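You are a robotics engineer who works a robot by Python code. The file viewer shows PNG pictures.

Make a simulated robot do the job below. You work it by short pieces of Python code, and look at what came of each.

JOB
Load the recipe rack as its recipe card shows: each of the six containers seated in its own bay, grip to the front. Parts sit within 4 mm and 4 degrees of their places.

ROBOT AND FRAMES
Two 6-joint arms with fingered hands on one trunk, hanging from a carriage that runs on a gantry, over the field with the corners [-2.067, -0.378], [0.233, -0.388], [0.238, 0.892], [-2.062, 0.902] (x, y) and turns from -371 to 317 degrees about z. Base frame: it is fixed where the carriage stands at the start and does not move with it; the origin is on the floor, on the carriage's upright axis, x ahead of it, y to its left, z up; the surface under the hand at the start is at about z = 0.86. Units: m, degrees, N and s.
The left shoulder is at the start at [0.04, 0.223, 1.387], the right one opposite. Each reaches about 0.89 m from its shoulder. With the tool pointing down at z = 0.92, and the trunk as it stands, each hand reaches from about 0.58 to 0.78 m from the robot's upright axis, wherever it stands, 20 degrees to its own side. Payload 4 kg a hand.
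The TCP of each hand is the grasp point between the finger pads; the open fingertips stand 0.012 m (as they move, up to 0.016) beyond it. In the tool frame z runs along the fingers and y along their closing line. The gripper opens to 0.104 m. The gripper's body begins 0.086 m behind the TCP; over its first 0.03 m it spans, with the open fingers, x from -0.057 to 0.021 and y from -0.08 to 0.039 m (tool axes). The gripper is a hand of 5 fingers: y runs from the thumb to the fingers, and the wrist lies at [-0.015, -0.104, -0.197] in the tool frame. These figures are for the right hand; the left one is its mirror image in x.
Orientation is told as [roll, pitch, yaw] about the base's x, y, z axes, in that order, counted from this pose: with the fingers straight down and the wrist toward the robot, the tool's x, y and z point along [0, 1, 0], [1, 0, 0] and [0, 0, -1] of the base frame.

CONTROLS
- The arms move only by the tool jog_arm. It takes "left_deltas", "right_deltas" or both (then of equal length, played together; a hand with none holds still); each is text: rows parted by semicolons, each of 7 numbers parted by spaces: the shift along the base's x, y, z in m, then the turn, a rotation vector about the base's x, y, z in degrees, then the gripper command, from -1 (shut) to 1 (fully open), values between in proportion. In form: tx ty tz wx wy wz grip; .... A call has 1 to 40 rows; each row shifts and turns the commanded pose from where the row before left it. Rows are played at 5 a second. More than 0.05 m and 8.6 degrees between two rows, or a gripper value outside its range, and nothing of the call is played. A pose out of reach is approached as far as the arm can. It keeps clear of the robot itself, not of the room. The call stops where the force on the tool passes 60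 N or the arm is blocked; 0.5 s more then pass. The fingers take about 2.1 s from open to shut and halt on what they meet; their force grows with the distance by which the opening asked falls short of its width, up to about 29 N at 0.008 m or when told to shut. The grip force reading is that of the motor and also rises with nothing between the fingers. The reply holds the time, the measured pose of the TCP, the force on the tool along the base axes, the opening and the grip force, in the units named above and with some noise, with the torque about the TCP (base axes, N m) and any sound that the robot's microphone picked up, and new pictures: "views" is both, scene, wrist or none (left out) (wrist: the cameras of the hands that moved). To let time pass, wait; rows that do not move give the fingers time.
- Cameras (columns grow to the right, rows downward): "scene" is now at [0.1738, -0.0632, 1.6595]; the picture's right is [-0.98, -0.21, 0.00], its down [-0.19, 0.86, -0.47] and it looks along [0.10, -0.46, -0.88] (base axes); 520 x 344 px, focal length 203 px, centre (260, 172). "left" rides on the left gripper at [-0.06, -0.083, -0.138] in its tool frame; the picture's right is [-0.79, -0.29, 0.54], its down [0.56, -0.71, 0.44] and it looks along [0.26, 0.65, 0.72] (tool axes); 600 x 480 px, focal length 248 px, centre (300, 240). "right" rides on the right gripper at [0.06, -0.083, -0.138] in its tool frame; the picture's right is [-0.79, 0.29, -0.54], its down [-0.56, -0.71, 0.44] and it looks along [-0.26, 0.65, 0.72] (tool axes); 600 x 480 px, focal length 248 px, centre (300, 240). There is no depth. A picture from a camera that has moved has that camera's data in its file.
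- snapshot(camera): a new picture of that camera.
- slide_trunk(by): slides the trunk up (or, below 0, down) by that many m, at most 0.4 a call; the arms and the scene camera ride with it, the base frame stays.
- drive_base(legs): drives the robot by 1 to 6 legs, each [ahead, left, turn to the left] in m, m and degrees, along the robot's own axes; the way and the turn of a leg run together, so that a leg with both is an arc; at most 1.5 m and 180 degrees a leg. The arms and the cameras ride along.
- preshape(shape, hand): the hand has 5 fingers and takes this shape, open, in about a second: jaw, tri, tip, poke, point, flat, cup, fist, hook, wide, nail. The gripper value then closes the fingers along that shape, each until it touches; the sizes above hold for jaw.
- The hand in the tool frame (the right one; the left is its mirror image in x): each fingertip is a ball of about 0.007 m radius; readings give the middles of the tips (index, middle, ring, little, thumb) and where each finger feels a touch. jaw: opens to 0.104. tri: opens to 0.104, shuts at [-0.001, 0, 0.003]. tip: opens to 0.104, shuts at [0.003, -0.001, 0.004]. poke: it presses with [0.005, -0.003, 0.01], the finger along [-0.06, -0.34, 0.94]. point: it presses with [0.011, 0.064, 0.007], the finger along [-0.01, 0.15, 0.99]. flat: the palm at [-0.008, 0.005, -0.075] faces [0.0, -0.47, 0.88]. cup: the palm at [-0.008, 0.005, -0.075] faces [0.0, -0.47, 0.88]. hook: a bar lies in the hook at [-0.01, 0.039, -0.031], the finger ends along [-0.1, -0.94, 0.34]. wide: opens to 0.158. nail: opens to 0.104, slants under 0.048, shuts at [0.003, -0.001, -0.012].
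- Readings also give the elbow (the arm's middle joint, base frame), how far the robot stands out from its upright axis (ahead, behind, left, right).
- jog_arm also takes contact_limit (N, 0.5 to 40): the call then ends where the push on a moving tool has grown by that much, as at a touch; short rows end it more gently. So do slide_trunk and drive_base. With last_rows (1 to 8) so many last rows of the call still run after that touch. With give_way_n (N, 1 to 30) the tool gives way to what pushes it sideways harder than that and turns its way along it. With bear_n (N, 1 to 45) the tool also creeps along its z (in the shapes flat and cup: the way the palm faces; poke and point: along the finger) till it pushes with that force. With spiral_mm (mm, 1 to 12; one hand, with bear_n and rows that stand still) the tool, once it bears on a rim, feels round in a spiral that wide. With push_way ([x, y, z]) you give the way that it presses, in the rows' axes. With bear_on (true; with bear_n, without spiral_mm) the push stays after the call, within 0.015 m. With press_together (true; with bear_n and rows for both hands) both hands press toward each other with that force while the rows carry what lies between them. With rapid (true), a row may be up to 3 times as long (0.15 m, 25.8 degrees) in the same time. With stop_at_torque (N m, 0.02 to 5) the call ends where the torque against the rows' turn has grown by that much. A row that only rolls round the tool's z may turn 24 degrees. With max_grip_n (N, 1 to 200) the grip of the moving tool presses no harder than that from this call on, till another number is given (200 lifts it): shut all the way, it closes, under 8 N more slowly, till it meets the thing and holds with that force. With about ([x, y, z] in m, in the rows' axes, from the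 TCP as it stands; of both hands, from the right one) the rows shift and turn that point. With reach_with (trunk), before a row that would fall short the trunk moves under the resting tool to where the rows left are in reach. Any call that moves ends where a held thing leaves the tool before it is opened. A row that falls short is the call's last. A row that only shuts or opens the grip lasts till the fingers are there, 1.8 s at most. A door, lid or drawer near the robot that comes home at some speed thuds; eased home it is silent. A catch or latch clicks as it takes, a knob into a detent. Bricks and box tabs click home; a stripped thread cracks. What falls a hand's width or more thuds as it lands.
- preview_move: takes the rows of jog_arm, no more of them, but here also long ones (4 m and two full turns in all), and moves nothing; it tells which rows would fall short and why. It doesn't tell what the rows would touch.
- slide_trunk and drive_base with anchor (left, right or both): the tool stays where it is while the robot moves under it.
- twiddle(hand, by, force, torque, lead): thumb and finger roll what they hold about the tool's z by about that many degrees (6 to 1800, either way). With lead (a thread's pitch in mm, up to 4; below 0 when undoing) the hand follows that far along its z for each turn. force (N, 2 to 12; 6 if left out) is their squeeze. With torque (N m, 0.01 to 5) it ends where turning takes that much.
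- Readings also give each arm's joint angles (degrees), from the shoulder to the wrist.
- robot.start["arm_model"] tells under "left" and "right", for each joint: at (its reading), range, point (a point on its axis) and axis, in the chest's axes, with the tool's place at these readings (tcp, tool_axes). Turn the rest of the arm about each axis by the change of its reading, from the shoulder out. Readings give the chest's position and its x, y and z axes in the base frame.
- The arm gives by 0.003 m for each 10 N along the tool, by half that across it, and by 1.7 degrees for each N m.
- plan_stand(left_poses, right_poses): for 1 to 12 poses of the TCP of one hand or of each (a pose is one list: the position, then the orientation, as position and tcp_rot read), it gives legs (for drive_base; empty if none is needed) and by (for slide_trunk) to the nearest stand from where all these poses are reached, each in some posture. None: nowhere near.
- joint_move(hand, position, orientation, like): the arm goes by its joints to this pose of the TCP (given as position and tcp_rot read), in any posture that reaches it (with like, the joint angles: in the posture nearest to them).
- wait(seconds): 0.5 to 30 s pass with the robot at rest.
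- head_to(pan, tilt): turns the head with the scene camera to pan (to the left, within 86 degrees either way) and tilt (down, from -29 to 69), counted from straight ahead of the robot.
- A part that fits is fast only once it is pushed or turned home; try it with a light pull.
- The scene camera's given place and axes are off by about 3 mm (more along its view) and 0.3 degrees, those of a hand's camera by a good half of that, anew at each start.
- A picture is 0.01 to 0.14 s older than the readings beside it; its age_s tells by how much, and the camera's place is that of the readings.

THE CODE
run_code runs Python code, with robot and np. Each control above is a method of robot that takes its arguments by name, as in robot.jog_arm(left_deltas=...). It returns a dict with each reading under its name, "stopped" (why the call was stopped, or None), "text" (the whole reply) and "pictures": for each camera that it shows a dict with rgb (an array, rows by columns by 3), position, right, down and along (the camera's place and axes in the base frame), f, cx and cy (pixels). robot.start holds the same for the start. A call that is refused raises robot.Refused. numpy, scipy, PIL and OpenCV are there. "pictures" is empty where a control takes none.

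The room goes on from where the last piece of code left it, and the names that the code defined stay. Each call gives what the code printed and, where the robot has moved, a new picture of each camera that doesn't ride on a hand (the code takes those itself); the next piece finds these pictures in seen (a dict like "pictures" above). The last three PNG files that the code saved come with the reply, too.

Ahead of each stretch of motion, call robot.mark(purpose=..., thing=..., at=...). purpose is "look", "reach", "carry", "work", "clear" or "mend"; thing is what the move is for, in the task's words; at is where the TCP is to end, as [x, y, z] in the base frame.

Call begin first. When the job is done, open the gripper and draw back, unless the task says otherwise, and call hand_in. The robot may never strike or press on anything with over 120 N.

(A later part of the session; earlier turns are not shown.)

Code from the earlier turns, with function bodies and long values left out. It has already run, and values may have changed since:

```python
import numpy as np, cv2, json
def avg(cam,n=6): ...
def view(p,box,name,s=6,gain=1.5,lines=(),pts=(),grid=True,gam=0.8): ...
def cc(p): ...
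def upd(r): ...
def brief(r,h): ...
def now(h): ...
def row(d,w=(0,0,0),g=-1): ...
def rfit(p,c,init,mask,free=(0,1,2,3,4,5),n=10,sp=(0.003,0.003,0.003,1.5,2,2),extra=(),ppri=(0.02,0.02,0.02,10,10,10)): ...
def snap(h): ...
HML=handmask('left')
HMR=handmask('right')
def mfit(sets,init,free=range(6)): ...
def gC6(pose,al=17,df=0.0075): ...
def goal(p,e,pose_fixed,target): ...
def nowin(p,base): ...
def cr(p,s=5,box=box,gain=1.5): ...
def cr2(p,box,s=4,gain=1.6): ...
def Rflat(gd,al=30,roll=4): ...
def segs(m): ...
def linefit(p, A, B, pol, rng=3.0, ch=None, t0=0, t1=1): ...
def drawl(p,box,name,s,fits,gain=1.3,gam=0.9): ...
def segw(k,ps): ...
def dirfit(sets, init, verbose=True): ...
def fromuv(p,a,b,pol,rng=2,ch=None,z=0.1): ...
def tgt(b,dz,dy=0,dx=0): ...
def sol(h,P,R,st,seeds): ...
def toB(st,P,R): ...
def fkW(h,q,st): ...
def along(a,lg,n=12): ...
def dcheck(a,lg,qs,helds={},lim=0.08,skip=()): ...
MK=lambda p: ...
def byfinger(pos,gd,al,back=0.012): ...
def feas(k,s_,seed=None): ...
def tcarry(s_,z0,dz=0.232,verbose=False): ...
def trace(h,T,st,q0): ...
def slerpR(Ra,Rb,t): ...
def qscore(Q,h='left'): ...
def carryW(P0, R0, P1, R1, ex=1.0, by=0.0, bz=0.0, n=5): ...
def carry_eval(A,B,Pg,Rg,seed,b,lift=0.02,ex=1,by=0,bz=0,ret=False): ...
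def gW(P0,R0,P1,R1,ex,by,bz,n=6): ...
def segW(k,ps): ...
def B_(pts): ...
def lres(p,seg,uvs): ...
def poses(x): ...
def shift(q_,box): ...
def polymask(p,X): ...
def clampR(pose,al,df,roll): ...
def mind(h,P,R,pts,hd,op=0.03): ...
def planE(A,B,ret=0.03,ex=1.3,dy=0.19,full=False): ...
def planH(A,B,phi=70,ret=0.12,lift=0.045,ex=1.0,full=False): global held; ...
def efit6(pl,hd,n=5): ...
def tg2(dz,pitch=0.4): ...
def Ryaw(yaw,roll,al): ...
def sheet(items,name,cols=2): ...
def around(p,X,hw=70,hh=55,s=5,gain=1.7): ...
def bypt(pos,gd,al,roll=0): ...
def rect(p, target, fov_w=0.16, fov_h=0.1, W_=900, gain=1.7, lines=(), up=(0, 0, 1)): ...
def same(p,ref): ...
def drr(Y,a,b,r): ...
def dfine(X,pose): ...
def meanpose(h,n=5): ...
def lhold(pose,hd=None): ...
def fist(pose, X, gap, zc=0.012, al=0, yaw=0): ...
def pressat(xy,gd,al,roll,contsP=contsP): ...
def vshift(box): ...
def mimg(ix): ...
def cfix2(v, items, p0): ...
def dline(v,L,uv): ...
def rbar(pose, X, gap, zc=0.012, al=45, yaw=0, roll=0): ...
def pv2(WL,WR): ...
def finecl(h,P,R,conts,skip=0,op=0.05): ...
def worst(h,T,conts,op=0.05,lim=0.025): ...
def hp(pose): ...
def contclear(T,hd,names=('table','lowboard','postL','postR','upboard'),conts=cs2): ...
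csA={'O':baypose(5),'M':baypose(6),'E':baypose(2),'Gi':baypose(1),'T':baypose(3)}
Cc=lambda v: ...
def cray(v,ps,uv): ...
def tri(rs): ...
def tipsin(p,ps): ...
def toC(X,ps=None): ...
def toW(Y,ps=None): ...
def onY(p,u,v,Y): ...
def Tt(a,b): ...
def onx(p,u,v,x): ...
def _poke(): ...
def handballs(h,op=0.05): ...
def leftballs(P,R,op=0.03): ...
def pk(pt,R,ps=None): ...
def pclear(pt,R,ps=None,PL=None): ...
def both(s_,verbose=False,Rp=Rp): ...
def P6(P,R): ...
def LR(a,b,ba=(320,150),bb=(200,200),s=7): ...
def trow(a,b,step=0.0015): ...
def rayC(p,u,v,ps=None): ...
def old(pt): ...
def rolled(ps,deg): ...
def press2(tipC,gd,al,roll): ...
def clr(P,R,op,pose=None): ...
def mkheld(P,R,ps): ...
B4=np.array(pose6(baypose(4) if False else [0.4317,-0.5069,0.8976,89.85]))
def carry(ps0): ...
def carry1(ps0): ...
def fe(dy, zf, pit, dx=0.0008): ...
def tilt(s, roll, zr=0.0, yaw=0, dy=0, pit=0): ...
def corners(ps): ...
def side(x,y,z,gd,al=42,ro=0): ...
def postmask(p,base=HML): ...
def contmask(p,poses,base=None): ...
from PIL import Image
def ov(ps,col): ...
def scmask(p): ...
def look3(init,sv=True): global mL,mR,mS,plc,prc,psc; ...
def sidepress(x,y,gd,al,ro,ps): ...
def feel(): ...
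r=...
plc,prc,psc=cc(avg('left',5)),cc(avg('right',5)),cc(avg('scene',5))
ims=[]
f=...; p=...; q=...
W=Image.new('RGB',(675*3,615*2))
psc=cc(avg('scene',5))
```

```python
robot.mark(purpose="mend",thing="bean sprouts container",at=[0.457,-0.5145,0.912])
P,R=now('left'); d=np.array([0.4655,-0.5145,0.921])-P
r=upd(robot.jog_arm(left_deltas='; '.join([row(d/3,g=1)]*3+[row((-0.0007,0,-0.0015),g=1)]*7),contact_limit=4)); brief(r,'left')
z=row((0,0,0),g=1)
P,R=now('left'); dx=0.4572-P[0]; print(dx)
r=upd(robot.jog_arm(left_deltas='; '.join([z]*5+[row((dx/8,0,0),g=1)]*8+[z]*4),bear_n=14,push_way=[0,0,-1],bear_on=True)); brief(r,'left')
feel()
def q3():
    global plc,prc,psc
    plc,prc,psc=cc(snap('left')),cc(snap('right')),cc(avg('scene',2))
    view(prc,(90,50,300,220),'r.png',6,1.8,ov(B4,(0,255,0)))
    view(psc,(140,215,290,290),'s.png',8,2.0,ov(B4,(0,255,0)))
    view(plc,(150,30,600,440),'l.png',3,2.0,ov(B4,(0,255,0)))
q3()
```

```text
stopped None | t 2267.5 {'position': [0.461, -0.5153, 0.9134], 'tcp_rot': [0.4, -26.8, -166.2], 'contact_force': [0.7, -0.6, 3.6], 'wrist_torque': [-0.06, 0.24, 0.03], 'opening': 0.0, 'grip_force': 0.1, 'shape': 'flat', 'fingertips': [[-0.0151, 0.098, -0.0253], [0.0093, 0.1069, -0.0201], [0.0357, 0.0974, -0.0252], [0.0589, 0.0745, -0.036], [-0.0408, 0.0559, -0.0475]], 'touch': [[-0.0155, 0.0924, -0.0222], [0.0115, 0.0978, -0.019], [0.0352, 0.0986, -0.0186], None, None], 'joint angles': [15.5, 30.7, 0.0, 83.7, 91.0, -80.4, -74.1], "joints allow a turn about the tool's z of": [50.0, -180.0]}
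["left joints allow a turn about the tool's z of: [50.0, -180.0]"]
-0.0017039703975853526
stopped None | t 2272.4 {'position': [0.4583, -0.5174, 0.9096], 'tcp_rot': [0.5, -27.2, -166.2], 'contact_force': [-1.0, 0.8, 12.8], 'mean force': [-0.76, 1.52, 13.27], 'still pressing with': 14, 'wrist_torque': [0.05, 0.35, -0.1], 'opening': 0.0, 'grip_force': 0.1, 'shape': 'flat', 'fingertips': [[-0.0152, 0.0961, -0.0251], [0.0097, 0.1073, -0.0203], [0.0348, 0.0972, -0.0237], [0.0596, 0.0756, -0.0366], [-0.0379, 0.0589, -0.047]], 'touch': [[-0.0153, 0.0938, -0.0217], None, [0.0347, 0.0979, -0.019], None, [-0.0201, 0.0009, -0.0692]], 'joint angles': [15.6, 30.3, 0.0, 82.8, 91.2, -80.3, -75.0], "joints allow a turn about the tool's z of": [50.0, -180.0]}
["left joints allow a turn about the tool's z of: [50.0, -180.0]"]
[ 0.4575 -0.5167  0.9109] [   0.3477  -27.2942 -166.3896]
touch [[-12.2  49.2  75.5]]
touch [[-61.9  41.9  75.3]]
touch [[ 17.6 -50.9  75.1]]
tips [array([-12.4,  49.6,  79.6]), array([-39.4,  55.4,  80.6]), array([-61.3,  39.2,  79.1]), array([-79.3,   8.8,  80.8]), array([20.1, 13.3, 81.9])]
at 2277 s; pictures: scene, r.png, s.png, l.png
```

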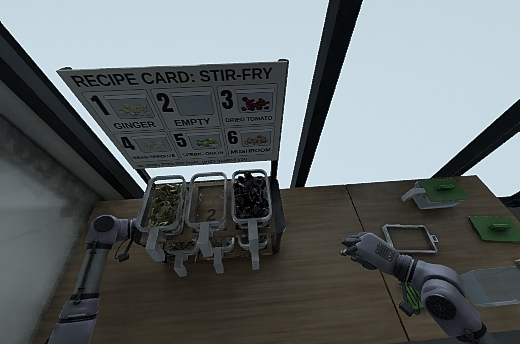

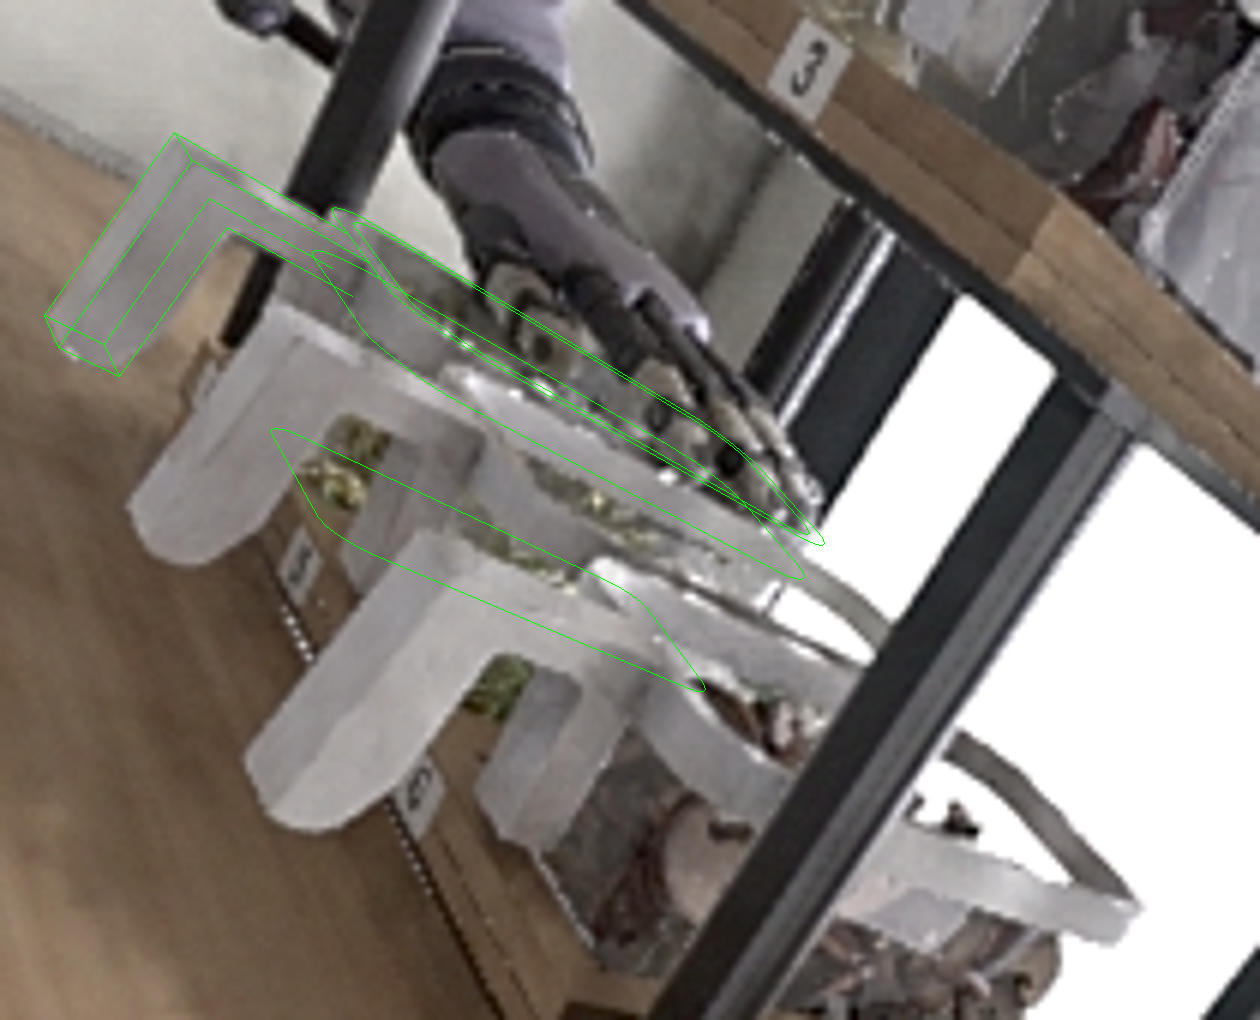

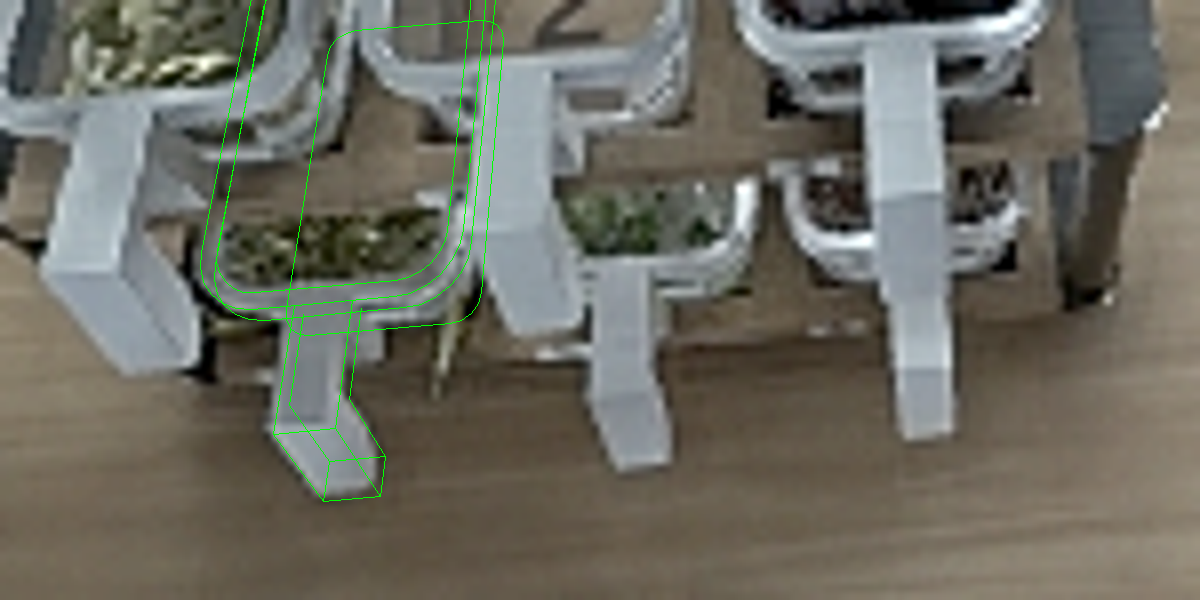

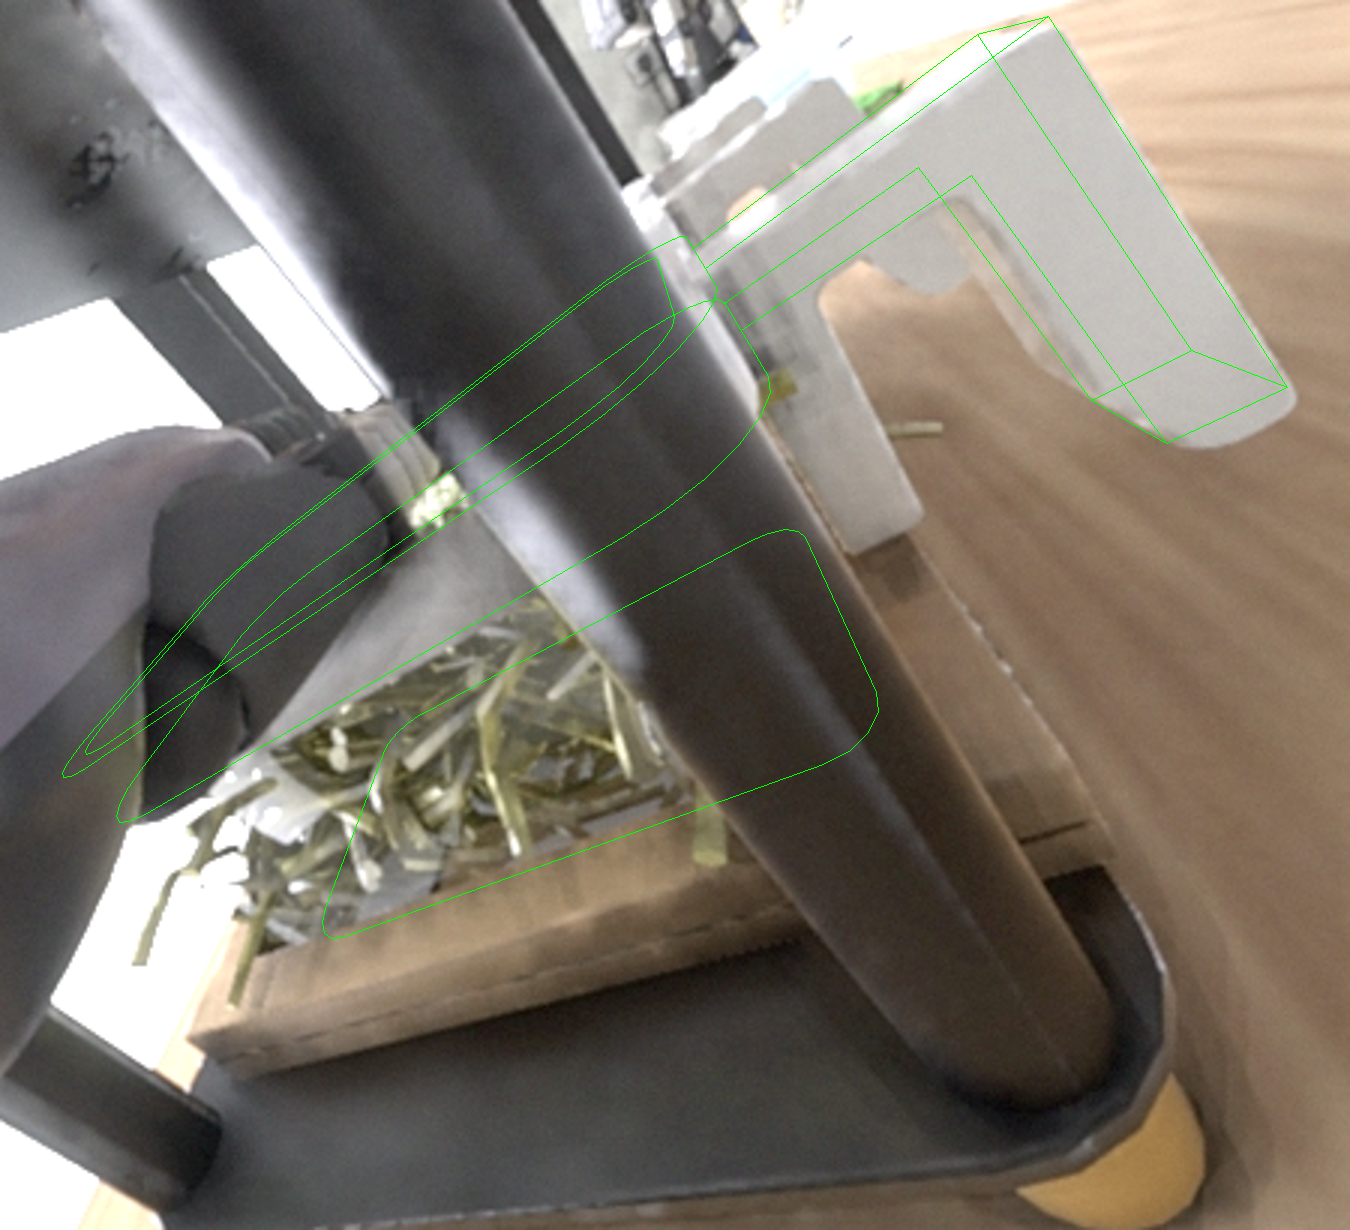

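```python
z=row((0,0,0),g=1)
def wig(ax,a,n):
    d=np.zeros(3); d[ax]=a/2
    return ([row(d,g=1)]*2+[row(-d,g=1)]*4+[row(d,g=1)]*2)*n
r=upd(robot.jog_arm(left_deltas='; '.join([row((-0.0007,0.0004,0),g=1)]*5+[z]*3),bear_n=14,push_way=[0,0,-1],bear_on=True)); brief(r,'left'); feel()
r=upd(robot.jog_arm(left_deltas='; '.join([row((0,0.001,0),g=1)]*3+[z]*3),bear_n=14,push_way=[0,0,-1],bear_on=True)); brief(r,'left'); feel()
q3()
```

```text
stopped None | t 2283.5 {'position': [0.457, -0.5173, 0.9115], 'tcp_rot': [0.1, -26.8, -166.2], 'contact_force': [1.1, -2.1, 14.3], 'mean force': [2.1, -0.79, 13.93], 'still pressing with': 14, 'wrist_torque': [0.4, 0.23, -0.2], 'opening': 0.0962, 'grip_force': 0.0, 'shape': 'flat', 'fingertips': [[-0.0149, 0.0953, -0.0241], [0.0103, 0.1059, -0.0183], [0.0357, 0.0986, -0.0276], [0.0591, 0.075, -0.0364], [-0.0369, 0.0565, -0.0476]], 'touch': [[-0.0153, 0.0898, -0.0228], None, None, [0.0587, 0.0731, -0.031], [-0.0226, -0.0023, -0.0691]], 'joint angles': [15.6, 29.9, 0.0, 83.2, 90.5, -80.6, -74.3], "joints allow a turn about the tool's z of": [50.0, -180.0]}
["left joints allow a turn about the tool's z of: [50.0, -180.0]"]
[ 0.4553 -0.5158  0.9107] [   0.1649  -27.0063 -166.2768]
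touch [[-10.6  47.7  74.2]]
touch [[-77.9  11.8  74.1]]
touch [[ 21.3 -50.6  73.6]]
tips [array([-12. ,  51.8,  77.9]), array([-39.4,  57.5,  77.6]), array([-61.4,  40.9,  82.6]), array([-78.1,  11. ,  79.8]), array([20.3, 13.2, 81.1])]
stopped None | t 2287.9 {'position': [0.4548, -0.5138, 0.91], 'tcp_rot': [0.1, -27.0, -166.0], 'contact_force': [-0.3, -3.5, 13.1], 'mean force': [-0.03, -4.66, 13.93], 'still pressing with': 14, 'wrist_torque': [0.1, 0.29, 0.11], 'opening': 0.0962, 'grip_force': 0.2, 'shape': 'flat', 'fingertips': [[-0.015, 0.0953, -0.0249], [0.0103, 0.1059, -0.0183], [0.0355, 0.0976, -0.0252], [0.0591, 0.075, -0.0364], [-0.0346, 0.0588, -0.0473]], 'touch': [[-0.0143, 0.0889, -0.0233], None, [0.0352, 0.0951, -0.0193], [0.0586, 0.0733, -0.0322], [-0.0198, -0.0025, -0.0702]], 'joint angles': [15.0, 30.1, 0.0, 84.1, 90.6, -80.1, -74.0], "joints allow a turn about the tool's z of": [50.0, -180.0]}
["left joints allow a turn about the tool's z of: [50.0, -180.0]"]
[ 0.4548 -0.514   0.9105] [   0.4749  -27.0527 -166.141 ]
touch [[-9.6 47.  74. ]]
touch [[-59.3  41.9  73.6]]
touch [[-75.8  11.6  75.3]]
touch [[ 21.  -51.3  74.1]]
tips [array([-10.1,  51.9,  78.3]), array([-37.7,  57.8,  77.4]), array([-59.5,  41.4,  80. ]), array([-76.2,  11.1,  79.9]), array([19.4, 15.4, 81.5])]
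at 2293 s; pictures: scene, r.png, s.png, l.png
```

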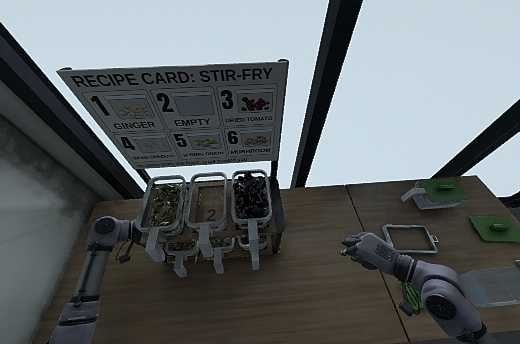

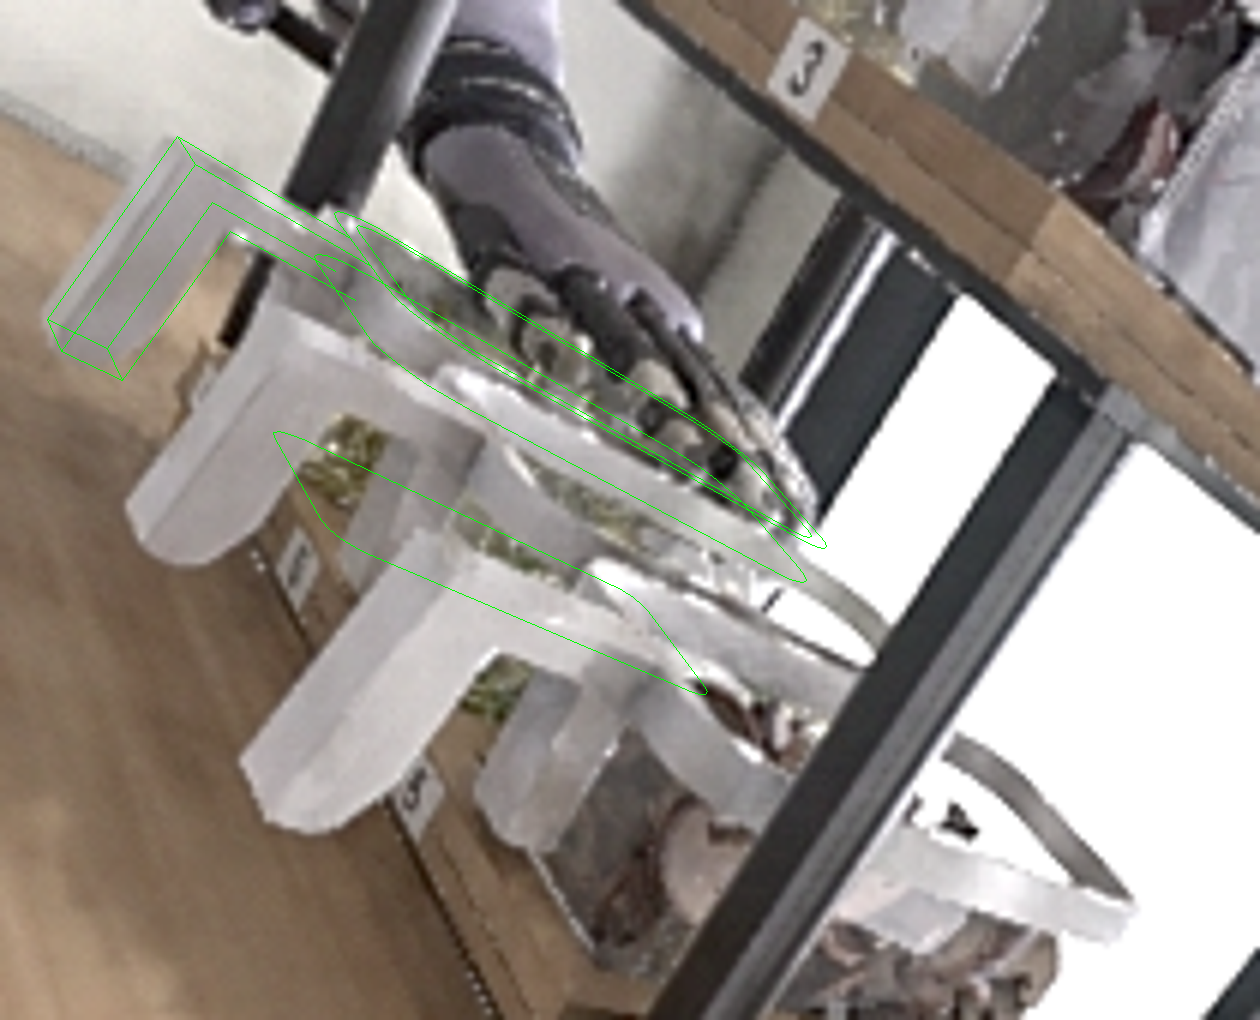

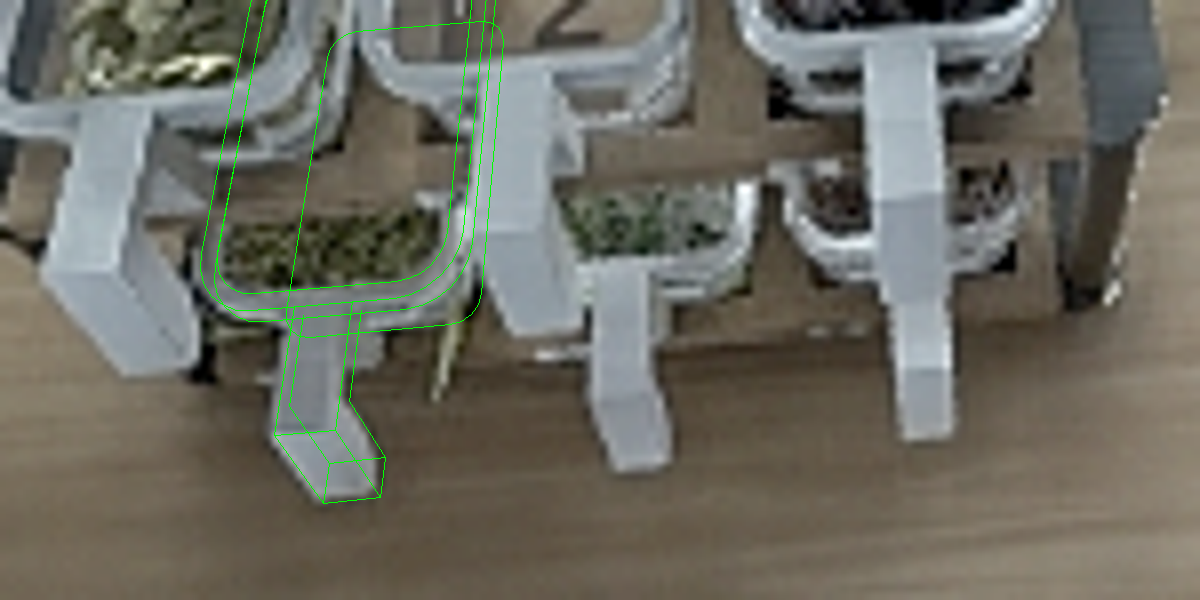

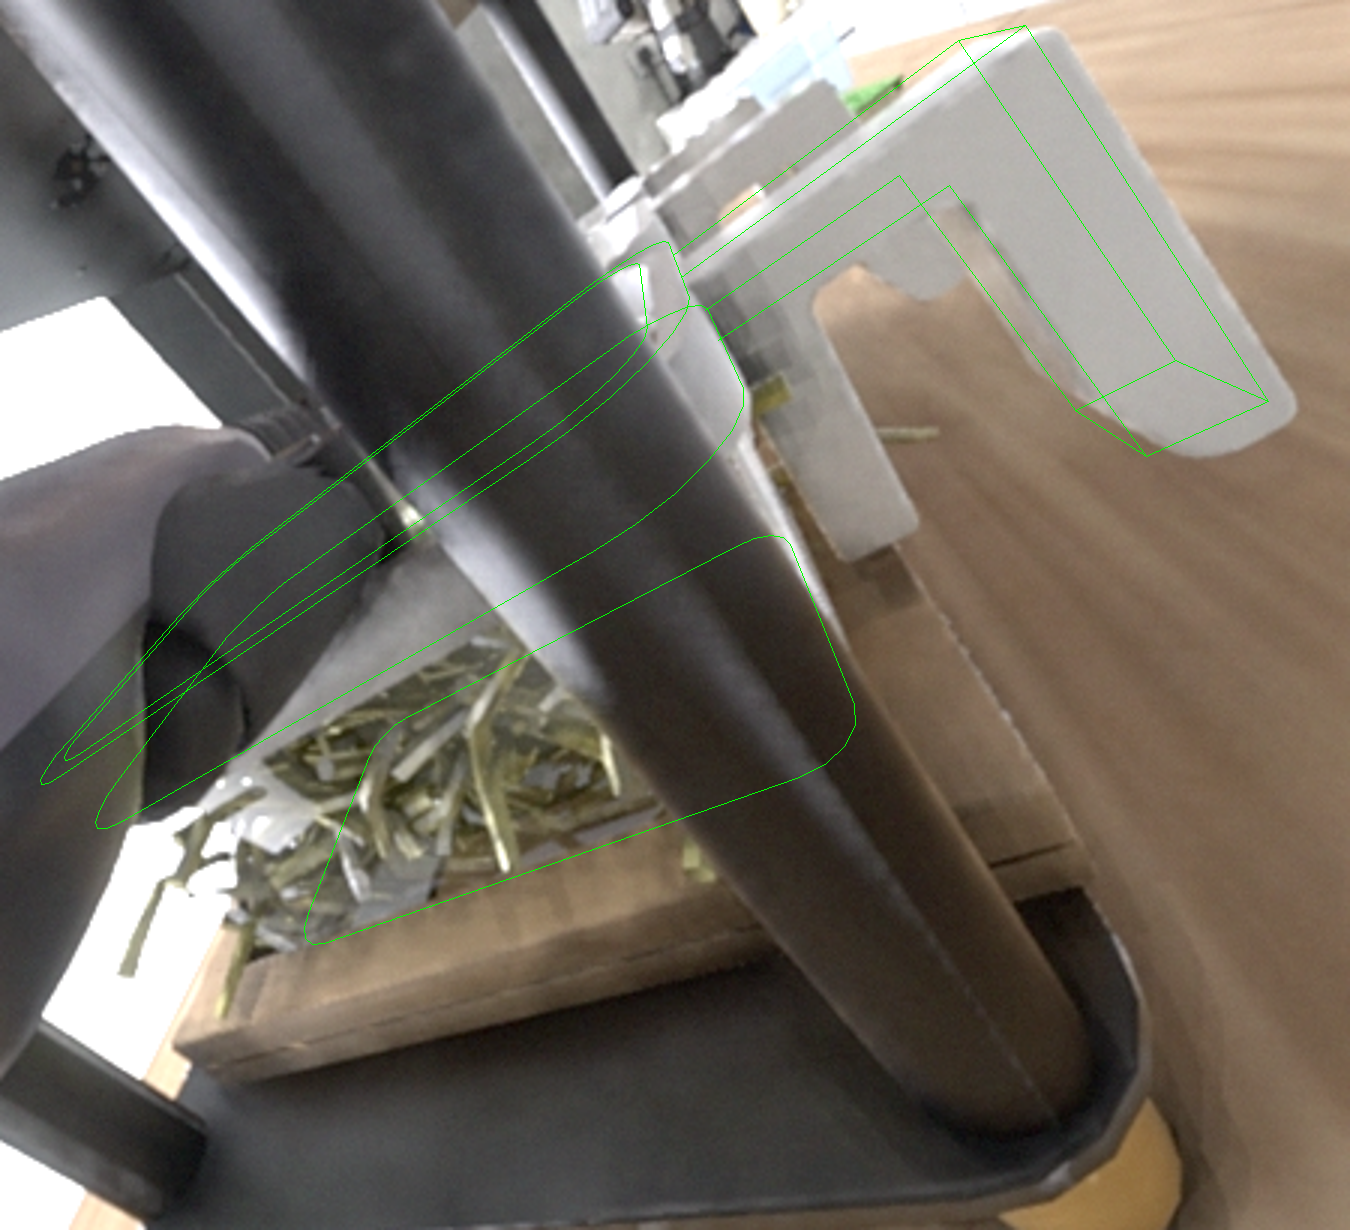

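```python
kw=dict(bear_n=14,push_way=[0,0,-1],bear_on=True)
back=[row((0,-0.00233,0),g=1)]*3; fwd=[row((0,0.00233,0),g=1)]*3
r=upd(robot.jog_arm(left_deltas='; '.join((back+fwd)*6+[row((0,-0.0015,0),g=1)]*2+[z]*2),**kw)); brief(r,'left'); feel()
lft=[row((0.00233,0,0),g=1)]*3; rgt=[row((-0.00233,0,0),g=1)]*3
r=upd(robot.jog_arm(left_deltas='; '.join((lft+rgt)*6+[z]*3),**kw)); brief(r,'left'); feel()
q3()
```

```text
stopped None | t 2305.4 {'position': [0.4556, -0.5158, 0.9097], 'tcp_rot': [0.7, -26.9, -166.2], 'contact_force': [0.8, 1.9, 12.8], 'mean force': [0.21, 1.44, 15.01], 'still pressing with': 14, 'wrist_torque': [-0.11, 0.23, 0.07], 'opening': 0.0962, 'grip_force': 0.1, 'shape': 'flat', 'fingertips': [[-0.0154, 0.0955, -0.0249], [0.0104, 0.1069, -0.0198], [0.035, 0.0979, -0.0244], [0.0591, 0.075, -0.0364], [-0.035, 0.0585, -0.0477]], 'touch': [[-0.0154, 0.0893, -0.0239], None, [0.0345, 0.0946, -0.0199], None, [-0.0201, -0.0017, -0.0697]], 'joint angles': [15.0, 30.0, 0.0, 84.2, 90.4, -79.8, -74.4], "joints allow a turn about the tool's z of": [50.0, -180.0]}
["left joints allow a turn about the tool's z of: [50.0, -180.0]"]
[ 0.4537 -0.5149  0.91  ] [   0.7812  -26.9268 -166.4535]
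touch [[-8.9 48.7 74. ]]
touch [[-58.9  42.9  73.4]]
touch [[ 20.4 -49.   73.5]]
tips [array([-10.1,  53.6,  77.7]), array([-38.2,  59.4,  78.6]), array([-59.6,  43.7,  78.9]), array([-76.7,  12.7,  79.5]), array([19.4, 16.3, 81. ])]
stopped None | t 2316.5 {'position': [0.4548, -0.516, 0.9097], 'tcp_rot': [0.6, -27.5, -166.4], 'contact_force': [2.7, 1.3, 14.2], 'mean force': [2.51, 0.94, 14.02], 'still pressing with': 14, 'wrist_torque': [-0.02, 0.42, -0.01], 'opening': 0.0962, 'grip_force': 0.1, 'shape': 'flat', 'fingertips': [[-0.0156, 0.0942, -0.0244], [0.0105, 0.1057, -0.0194], [0.0341, 0.0966, -0.0235], [0.0591, 0.075, -0.0364], [-0.034, 0.0579, -0.0473]], 'touch': [[-0.0154, 0.0894, -0.0222], None, [0.0354, 0.0962, -0.0193], None, [-0.0217, -0.0014, -0.0701]], 'joint angles': [15.2, 30.1, 0.0, 83.5, 91.2, -80.0, -74.8], "joints allow a turn about the tool's z of": [50.0, -180.0]}
["left joints allow a turn about the tool's z of: [50.0, -180.0]"]
[ 0.4571 -0.5156  0.9101] [   0.5807  -27.1758 -166.3218]
touch [[-10.1  45.7  73. ]]
touch [[-61.1  40.5  73.9]]
touch [[ 21.1 -52.3  74. ]]
tips [array([-10.6,  49. ,  77.1]), array([-39. ,  54.7,  78.1]), array([-59.4,  39.3,  77.9]), array([-77.6,   8.9,  79.7]), array([17.7, 12. , 80.7])]
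at 2319 s; pictures: scene, r.png, s.png, l.png
```

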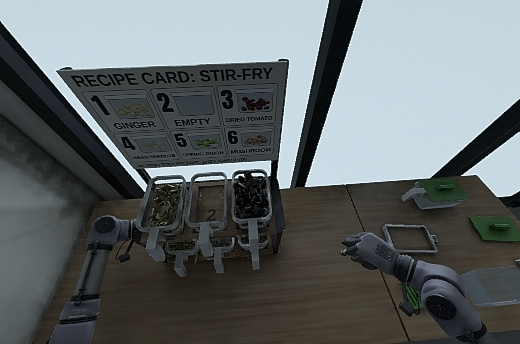

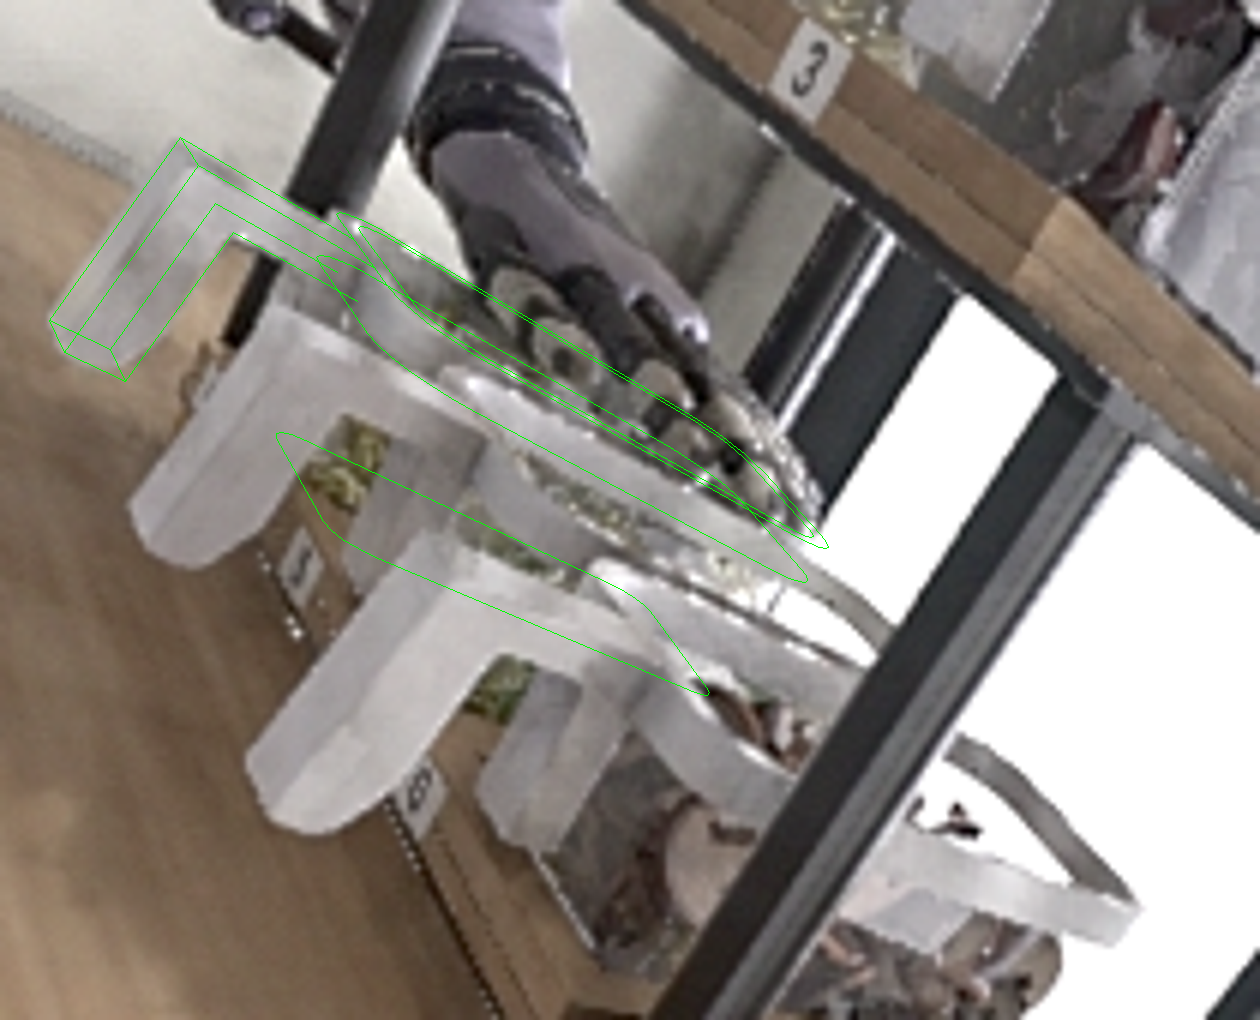

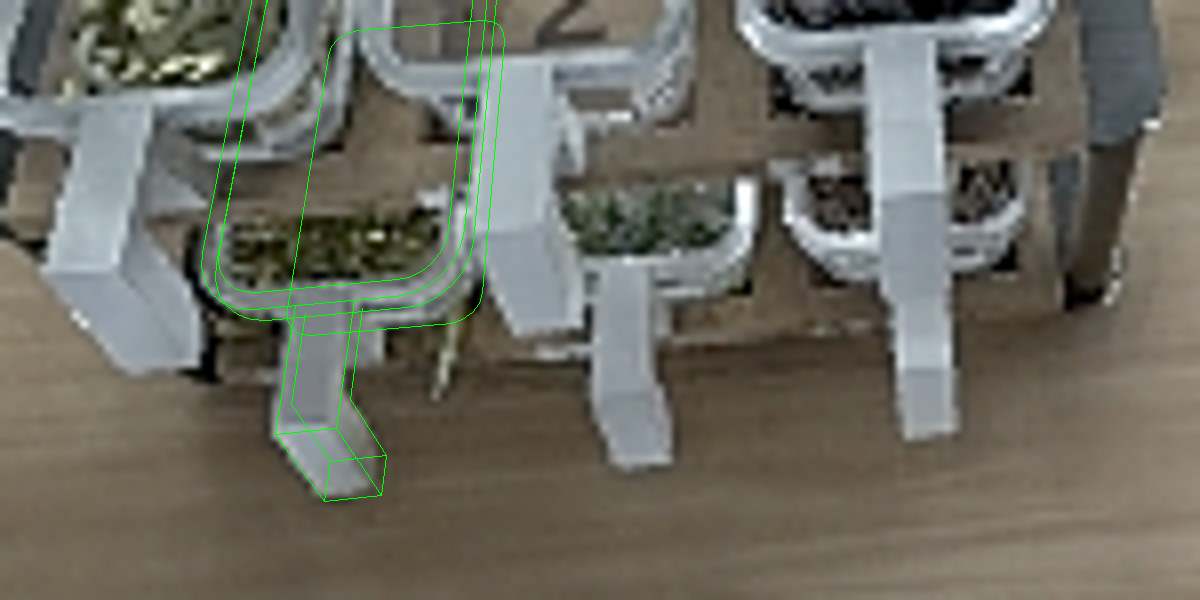

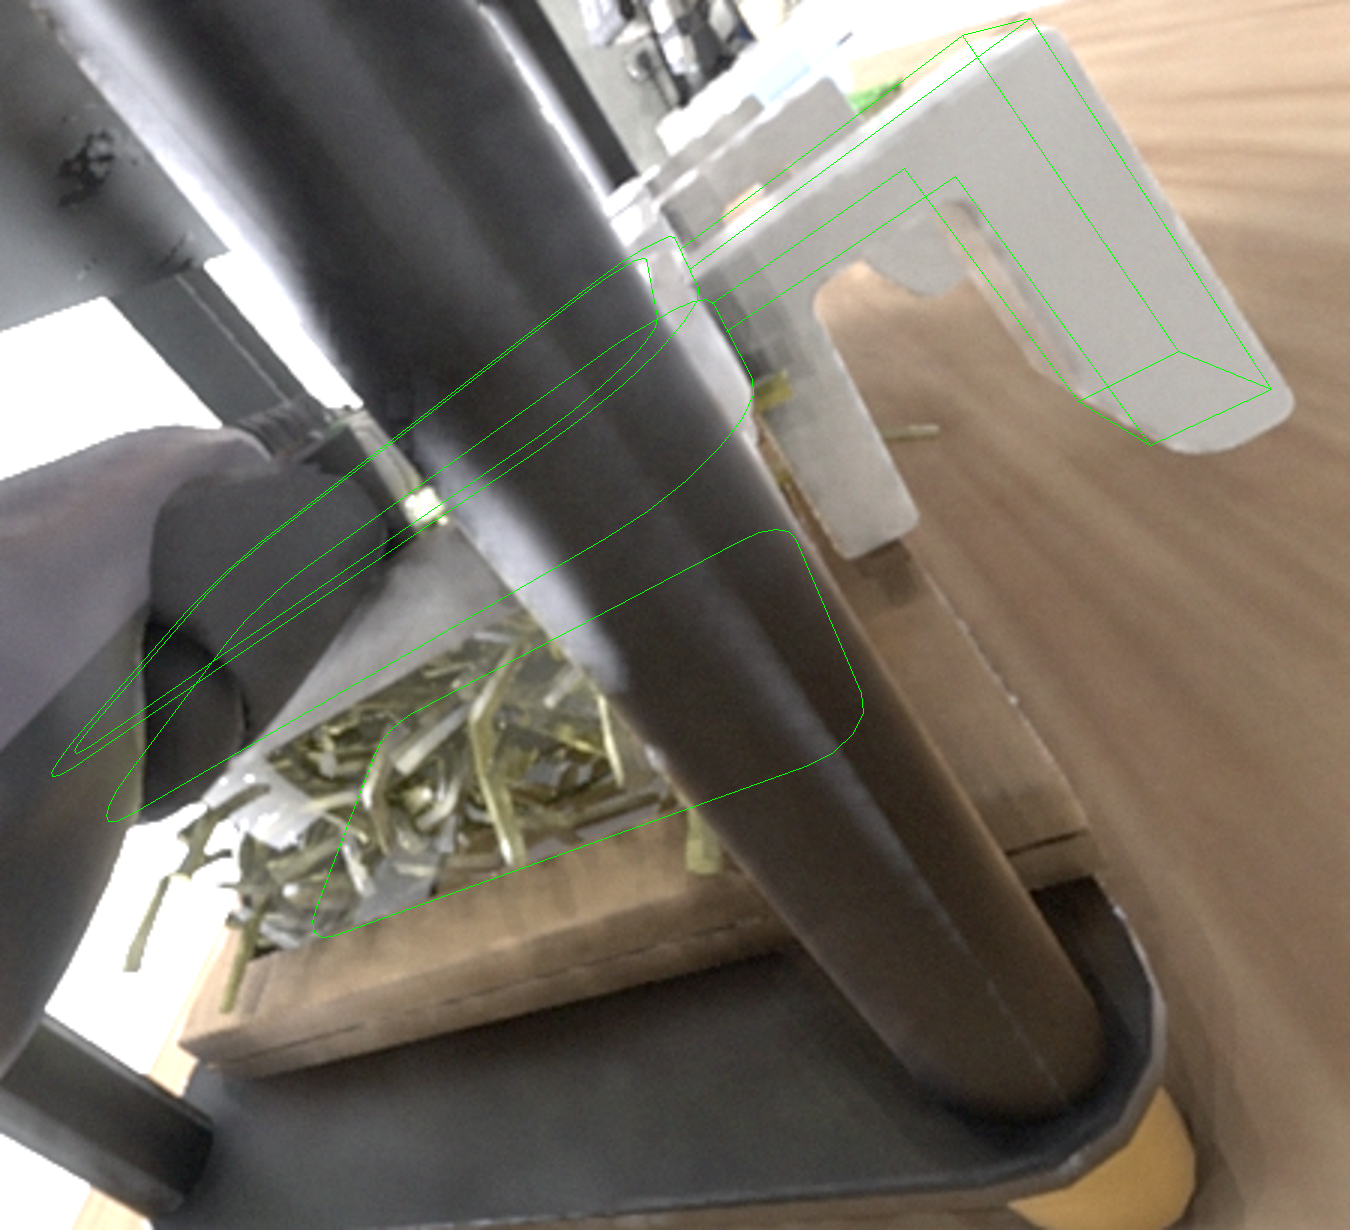

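```python
robot.mark(purpose="clear",thing="bean sprouts container",at=[0.457,-0.514,0.932])
r=upd(robot.jog_arm(left_deltas='; '.join([row((0,0,0.001),g=1)]*6+[row((0,0,0.002),g=1)]*3+[row((0,0,0.004),g=1)]*3))); brief(r,'left')
def series(n=4,init=[0.432,-0.507,0.899,89.5,0,1]):
    global plc,prc,psc
    for i in range(n):
        plc=cc(snap('left')); prc=cc(snap('right')); psc=cc(avg('scene',2))
        f=rfit(plc,'sprout',init,postmask(plc)|HML,n=8,extra=[(prc,'sprout',contmask(prc,[csA['O'],csA['M']],HMR)),(psc,'sprout',scmask(psc))],ppri=(0.002,0.02,0.02,10,10,10)); corners(f)
    view(prc,(90,50,300,220),'r.png',6,1.8,ov(B4,(0,255,0)))
    view(psc,(140,215,290,290),'s.png',8,2.0,ov(B4,(0,255,0)))
    view(plc,(150,30,600,440),'l.png',3,2.0,ov(B4,(0,255,0)))
    return f
f=series(3)
```

```text
stopped None | t 2321.7 {'position': [0.4546, -0.5145, 0.9281], 'tcp_rot': [0.3, -26.4, -166.2], 'contact_force': [0.8, 0.7, -1.0], 'wrist_torque': [-0.01, -0.03, 0.02], 'opening': 0.0962, 'grip_force': 0.0, 'shape': 'flat', 'fingertips': [[-0.0151, 0.096, -0.025], [0.0105, 0.1057, -0.0194], [0.0341, 0.0966, -0.0235], [0.0591, 0.075, -0.0364], [-0.0399, 0.0569, -0.0472]], 'joint angles': [14.9, 31.3, 0.0, 87.3, 90.8, -80.2, -70.9], "joints allow a turn about the tool's z of": [50.0, -170.0]}
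["left joints allow a turn about the tool's z of: [50.0, -170.0]"]
  fit sprout [ 0.4333 -0.506   0.8969 89.2967  0.2305  0.2883] score 74
FR FL BR BL [array([ 2.3,  1.3, -0.8]), array([ 2.3,  0.5, -1.2]), array([ 1. ,  1.4, -0.2]), array([ 1. ,  0.5, -0.7])]
  fit sprout [ 0.4333 -0.5059  0.8968 89.3111  0.2278  0.2852] score 75
FR FL BR BL [array([ 2.3,  1.4, -0.8]), array([ 2.3,  0.6, -1.2]), array([ 1. ,  1.4, -0.3]), array([ 1. ,  0.6, -0.7])]
  fit sprout [ 0.4333 -0.506   0.8969 89.259   0.2371  0.2911] score 74
FR FL BR BL [array([ 2.3,  1.4, -0.8]), array([ 2.3,  0.5, -1.2]), array([ 0.9,  1.4, -0.2]), array([ 0.9,  0.5, -0.6])]
at 2322 s; pictures: scene, r.png, s.png, l.png
```

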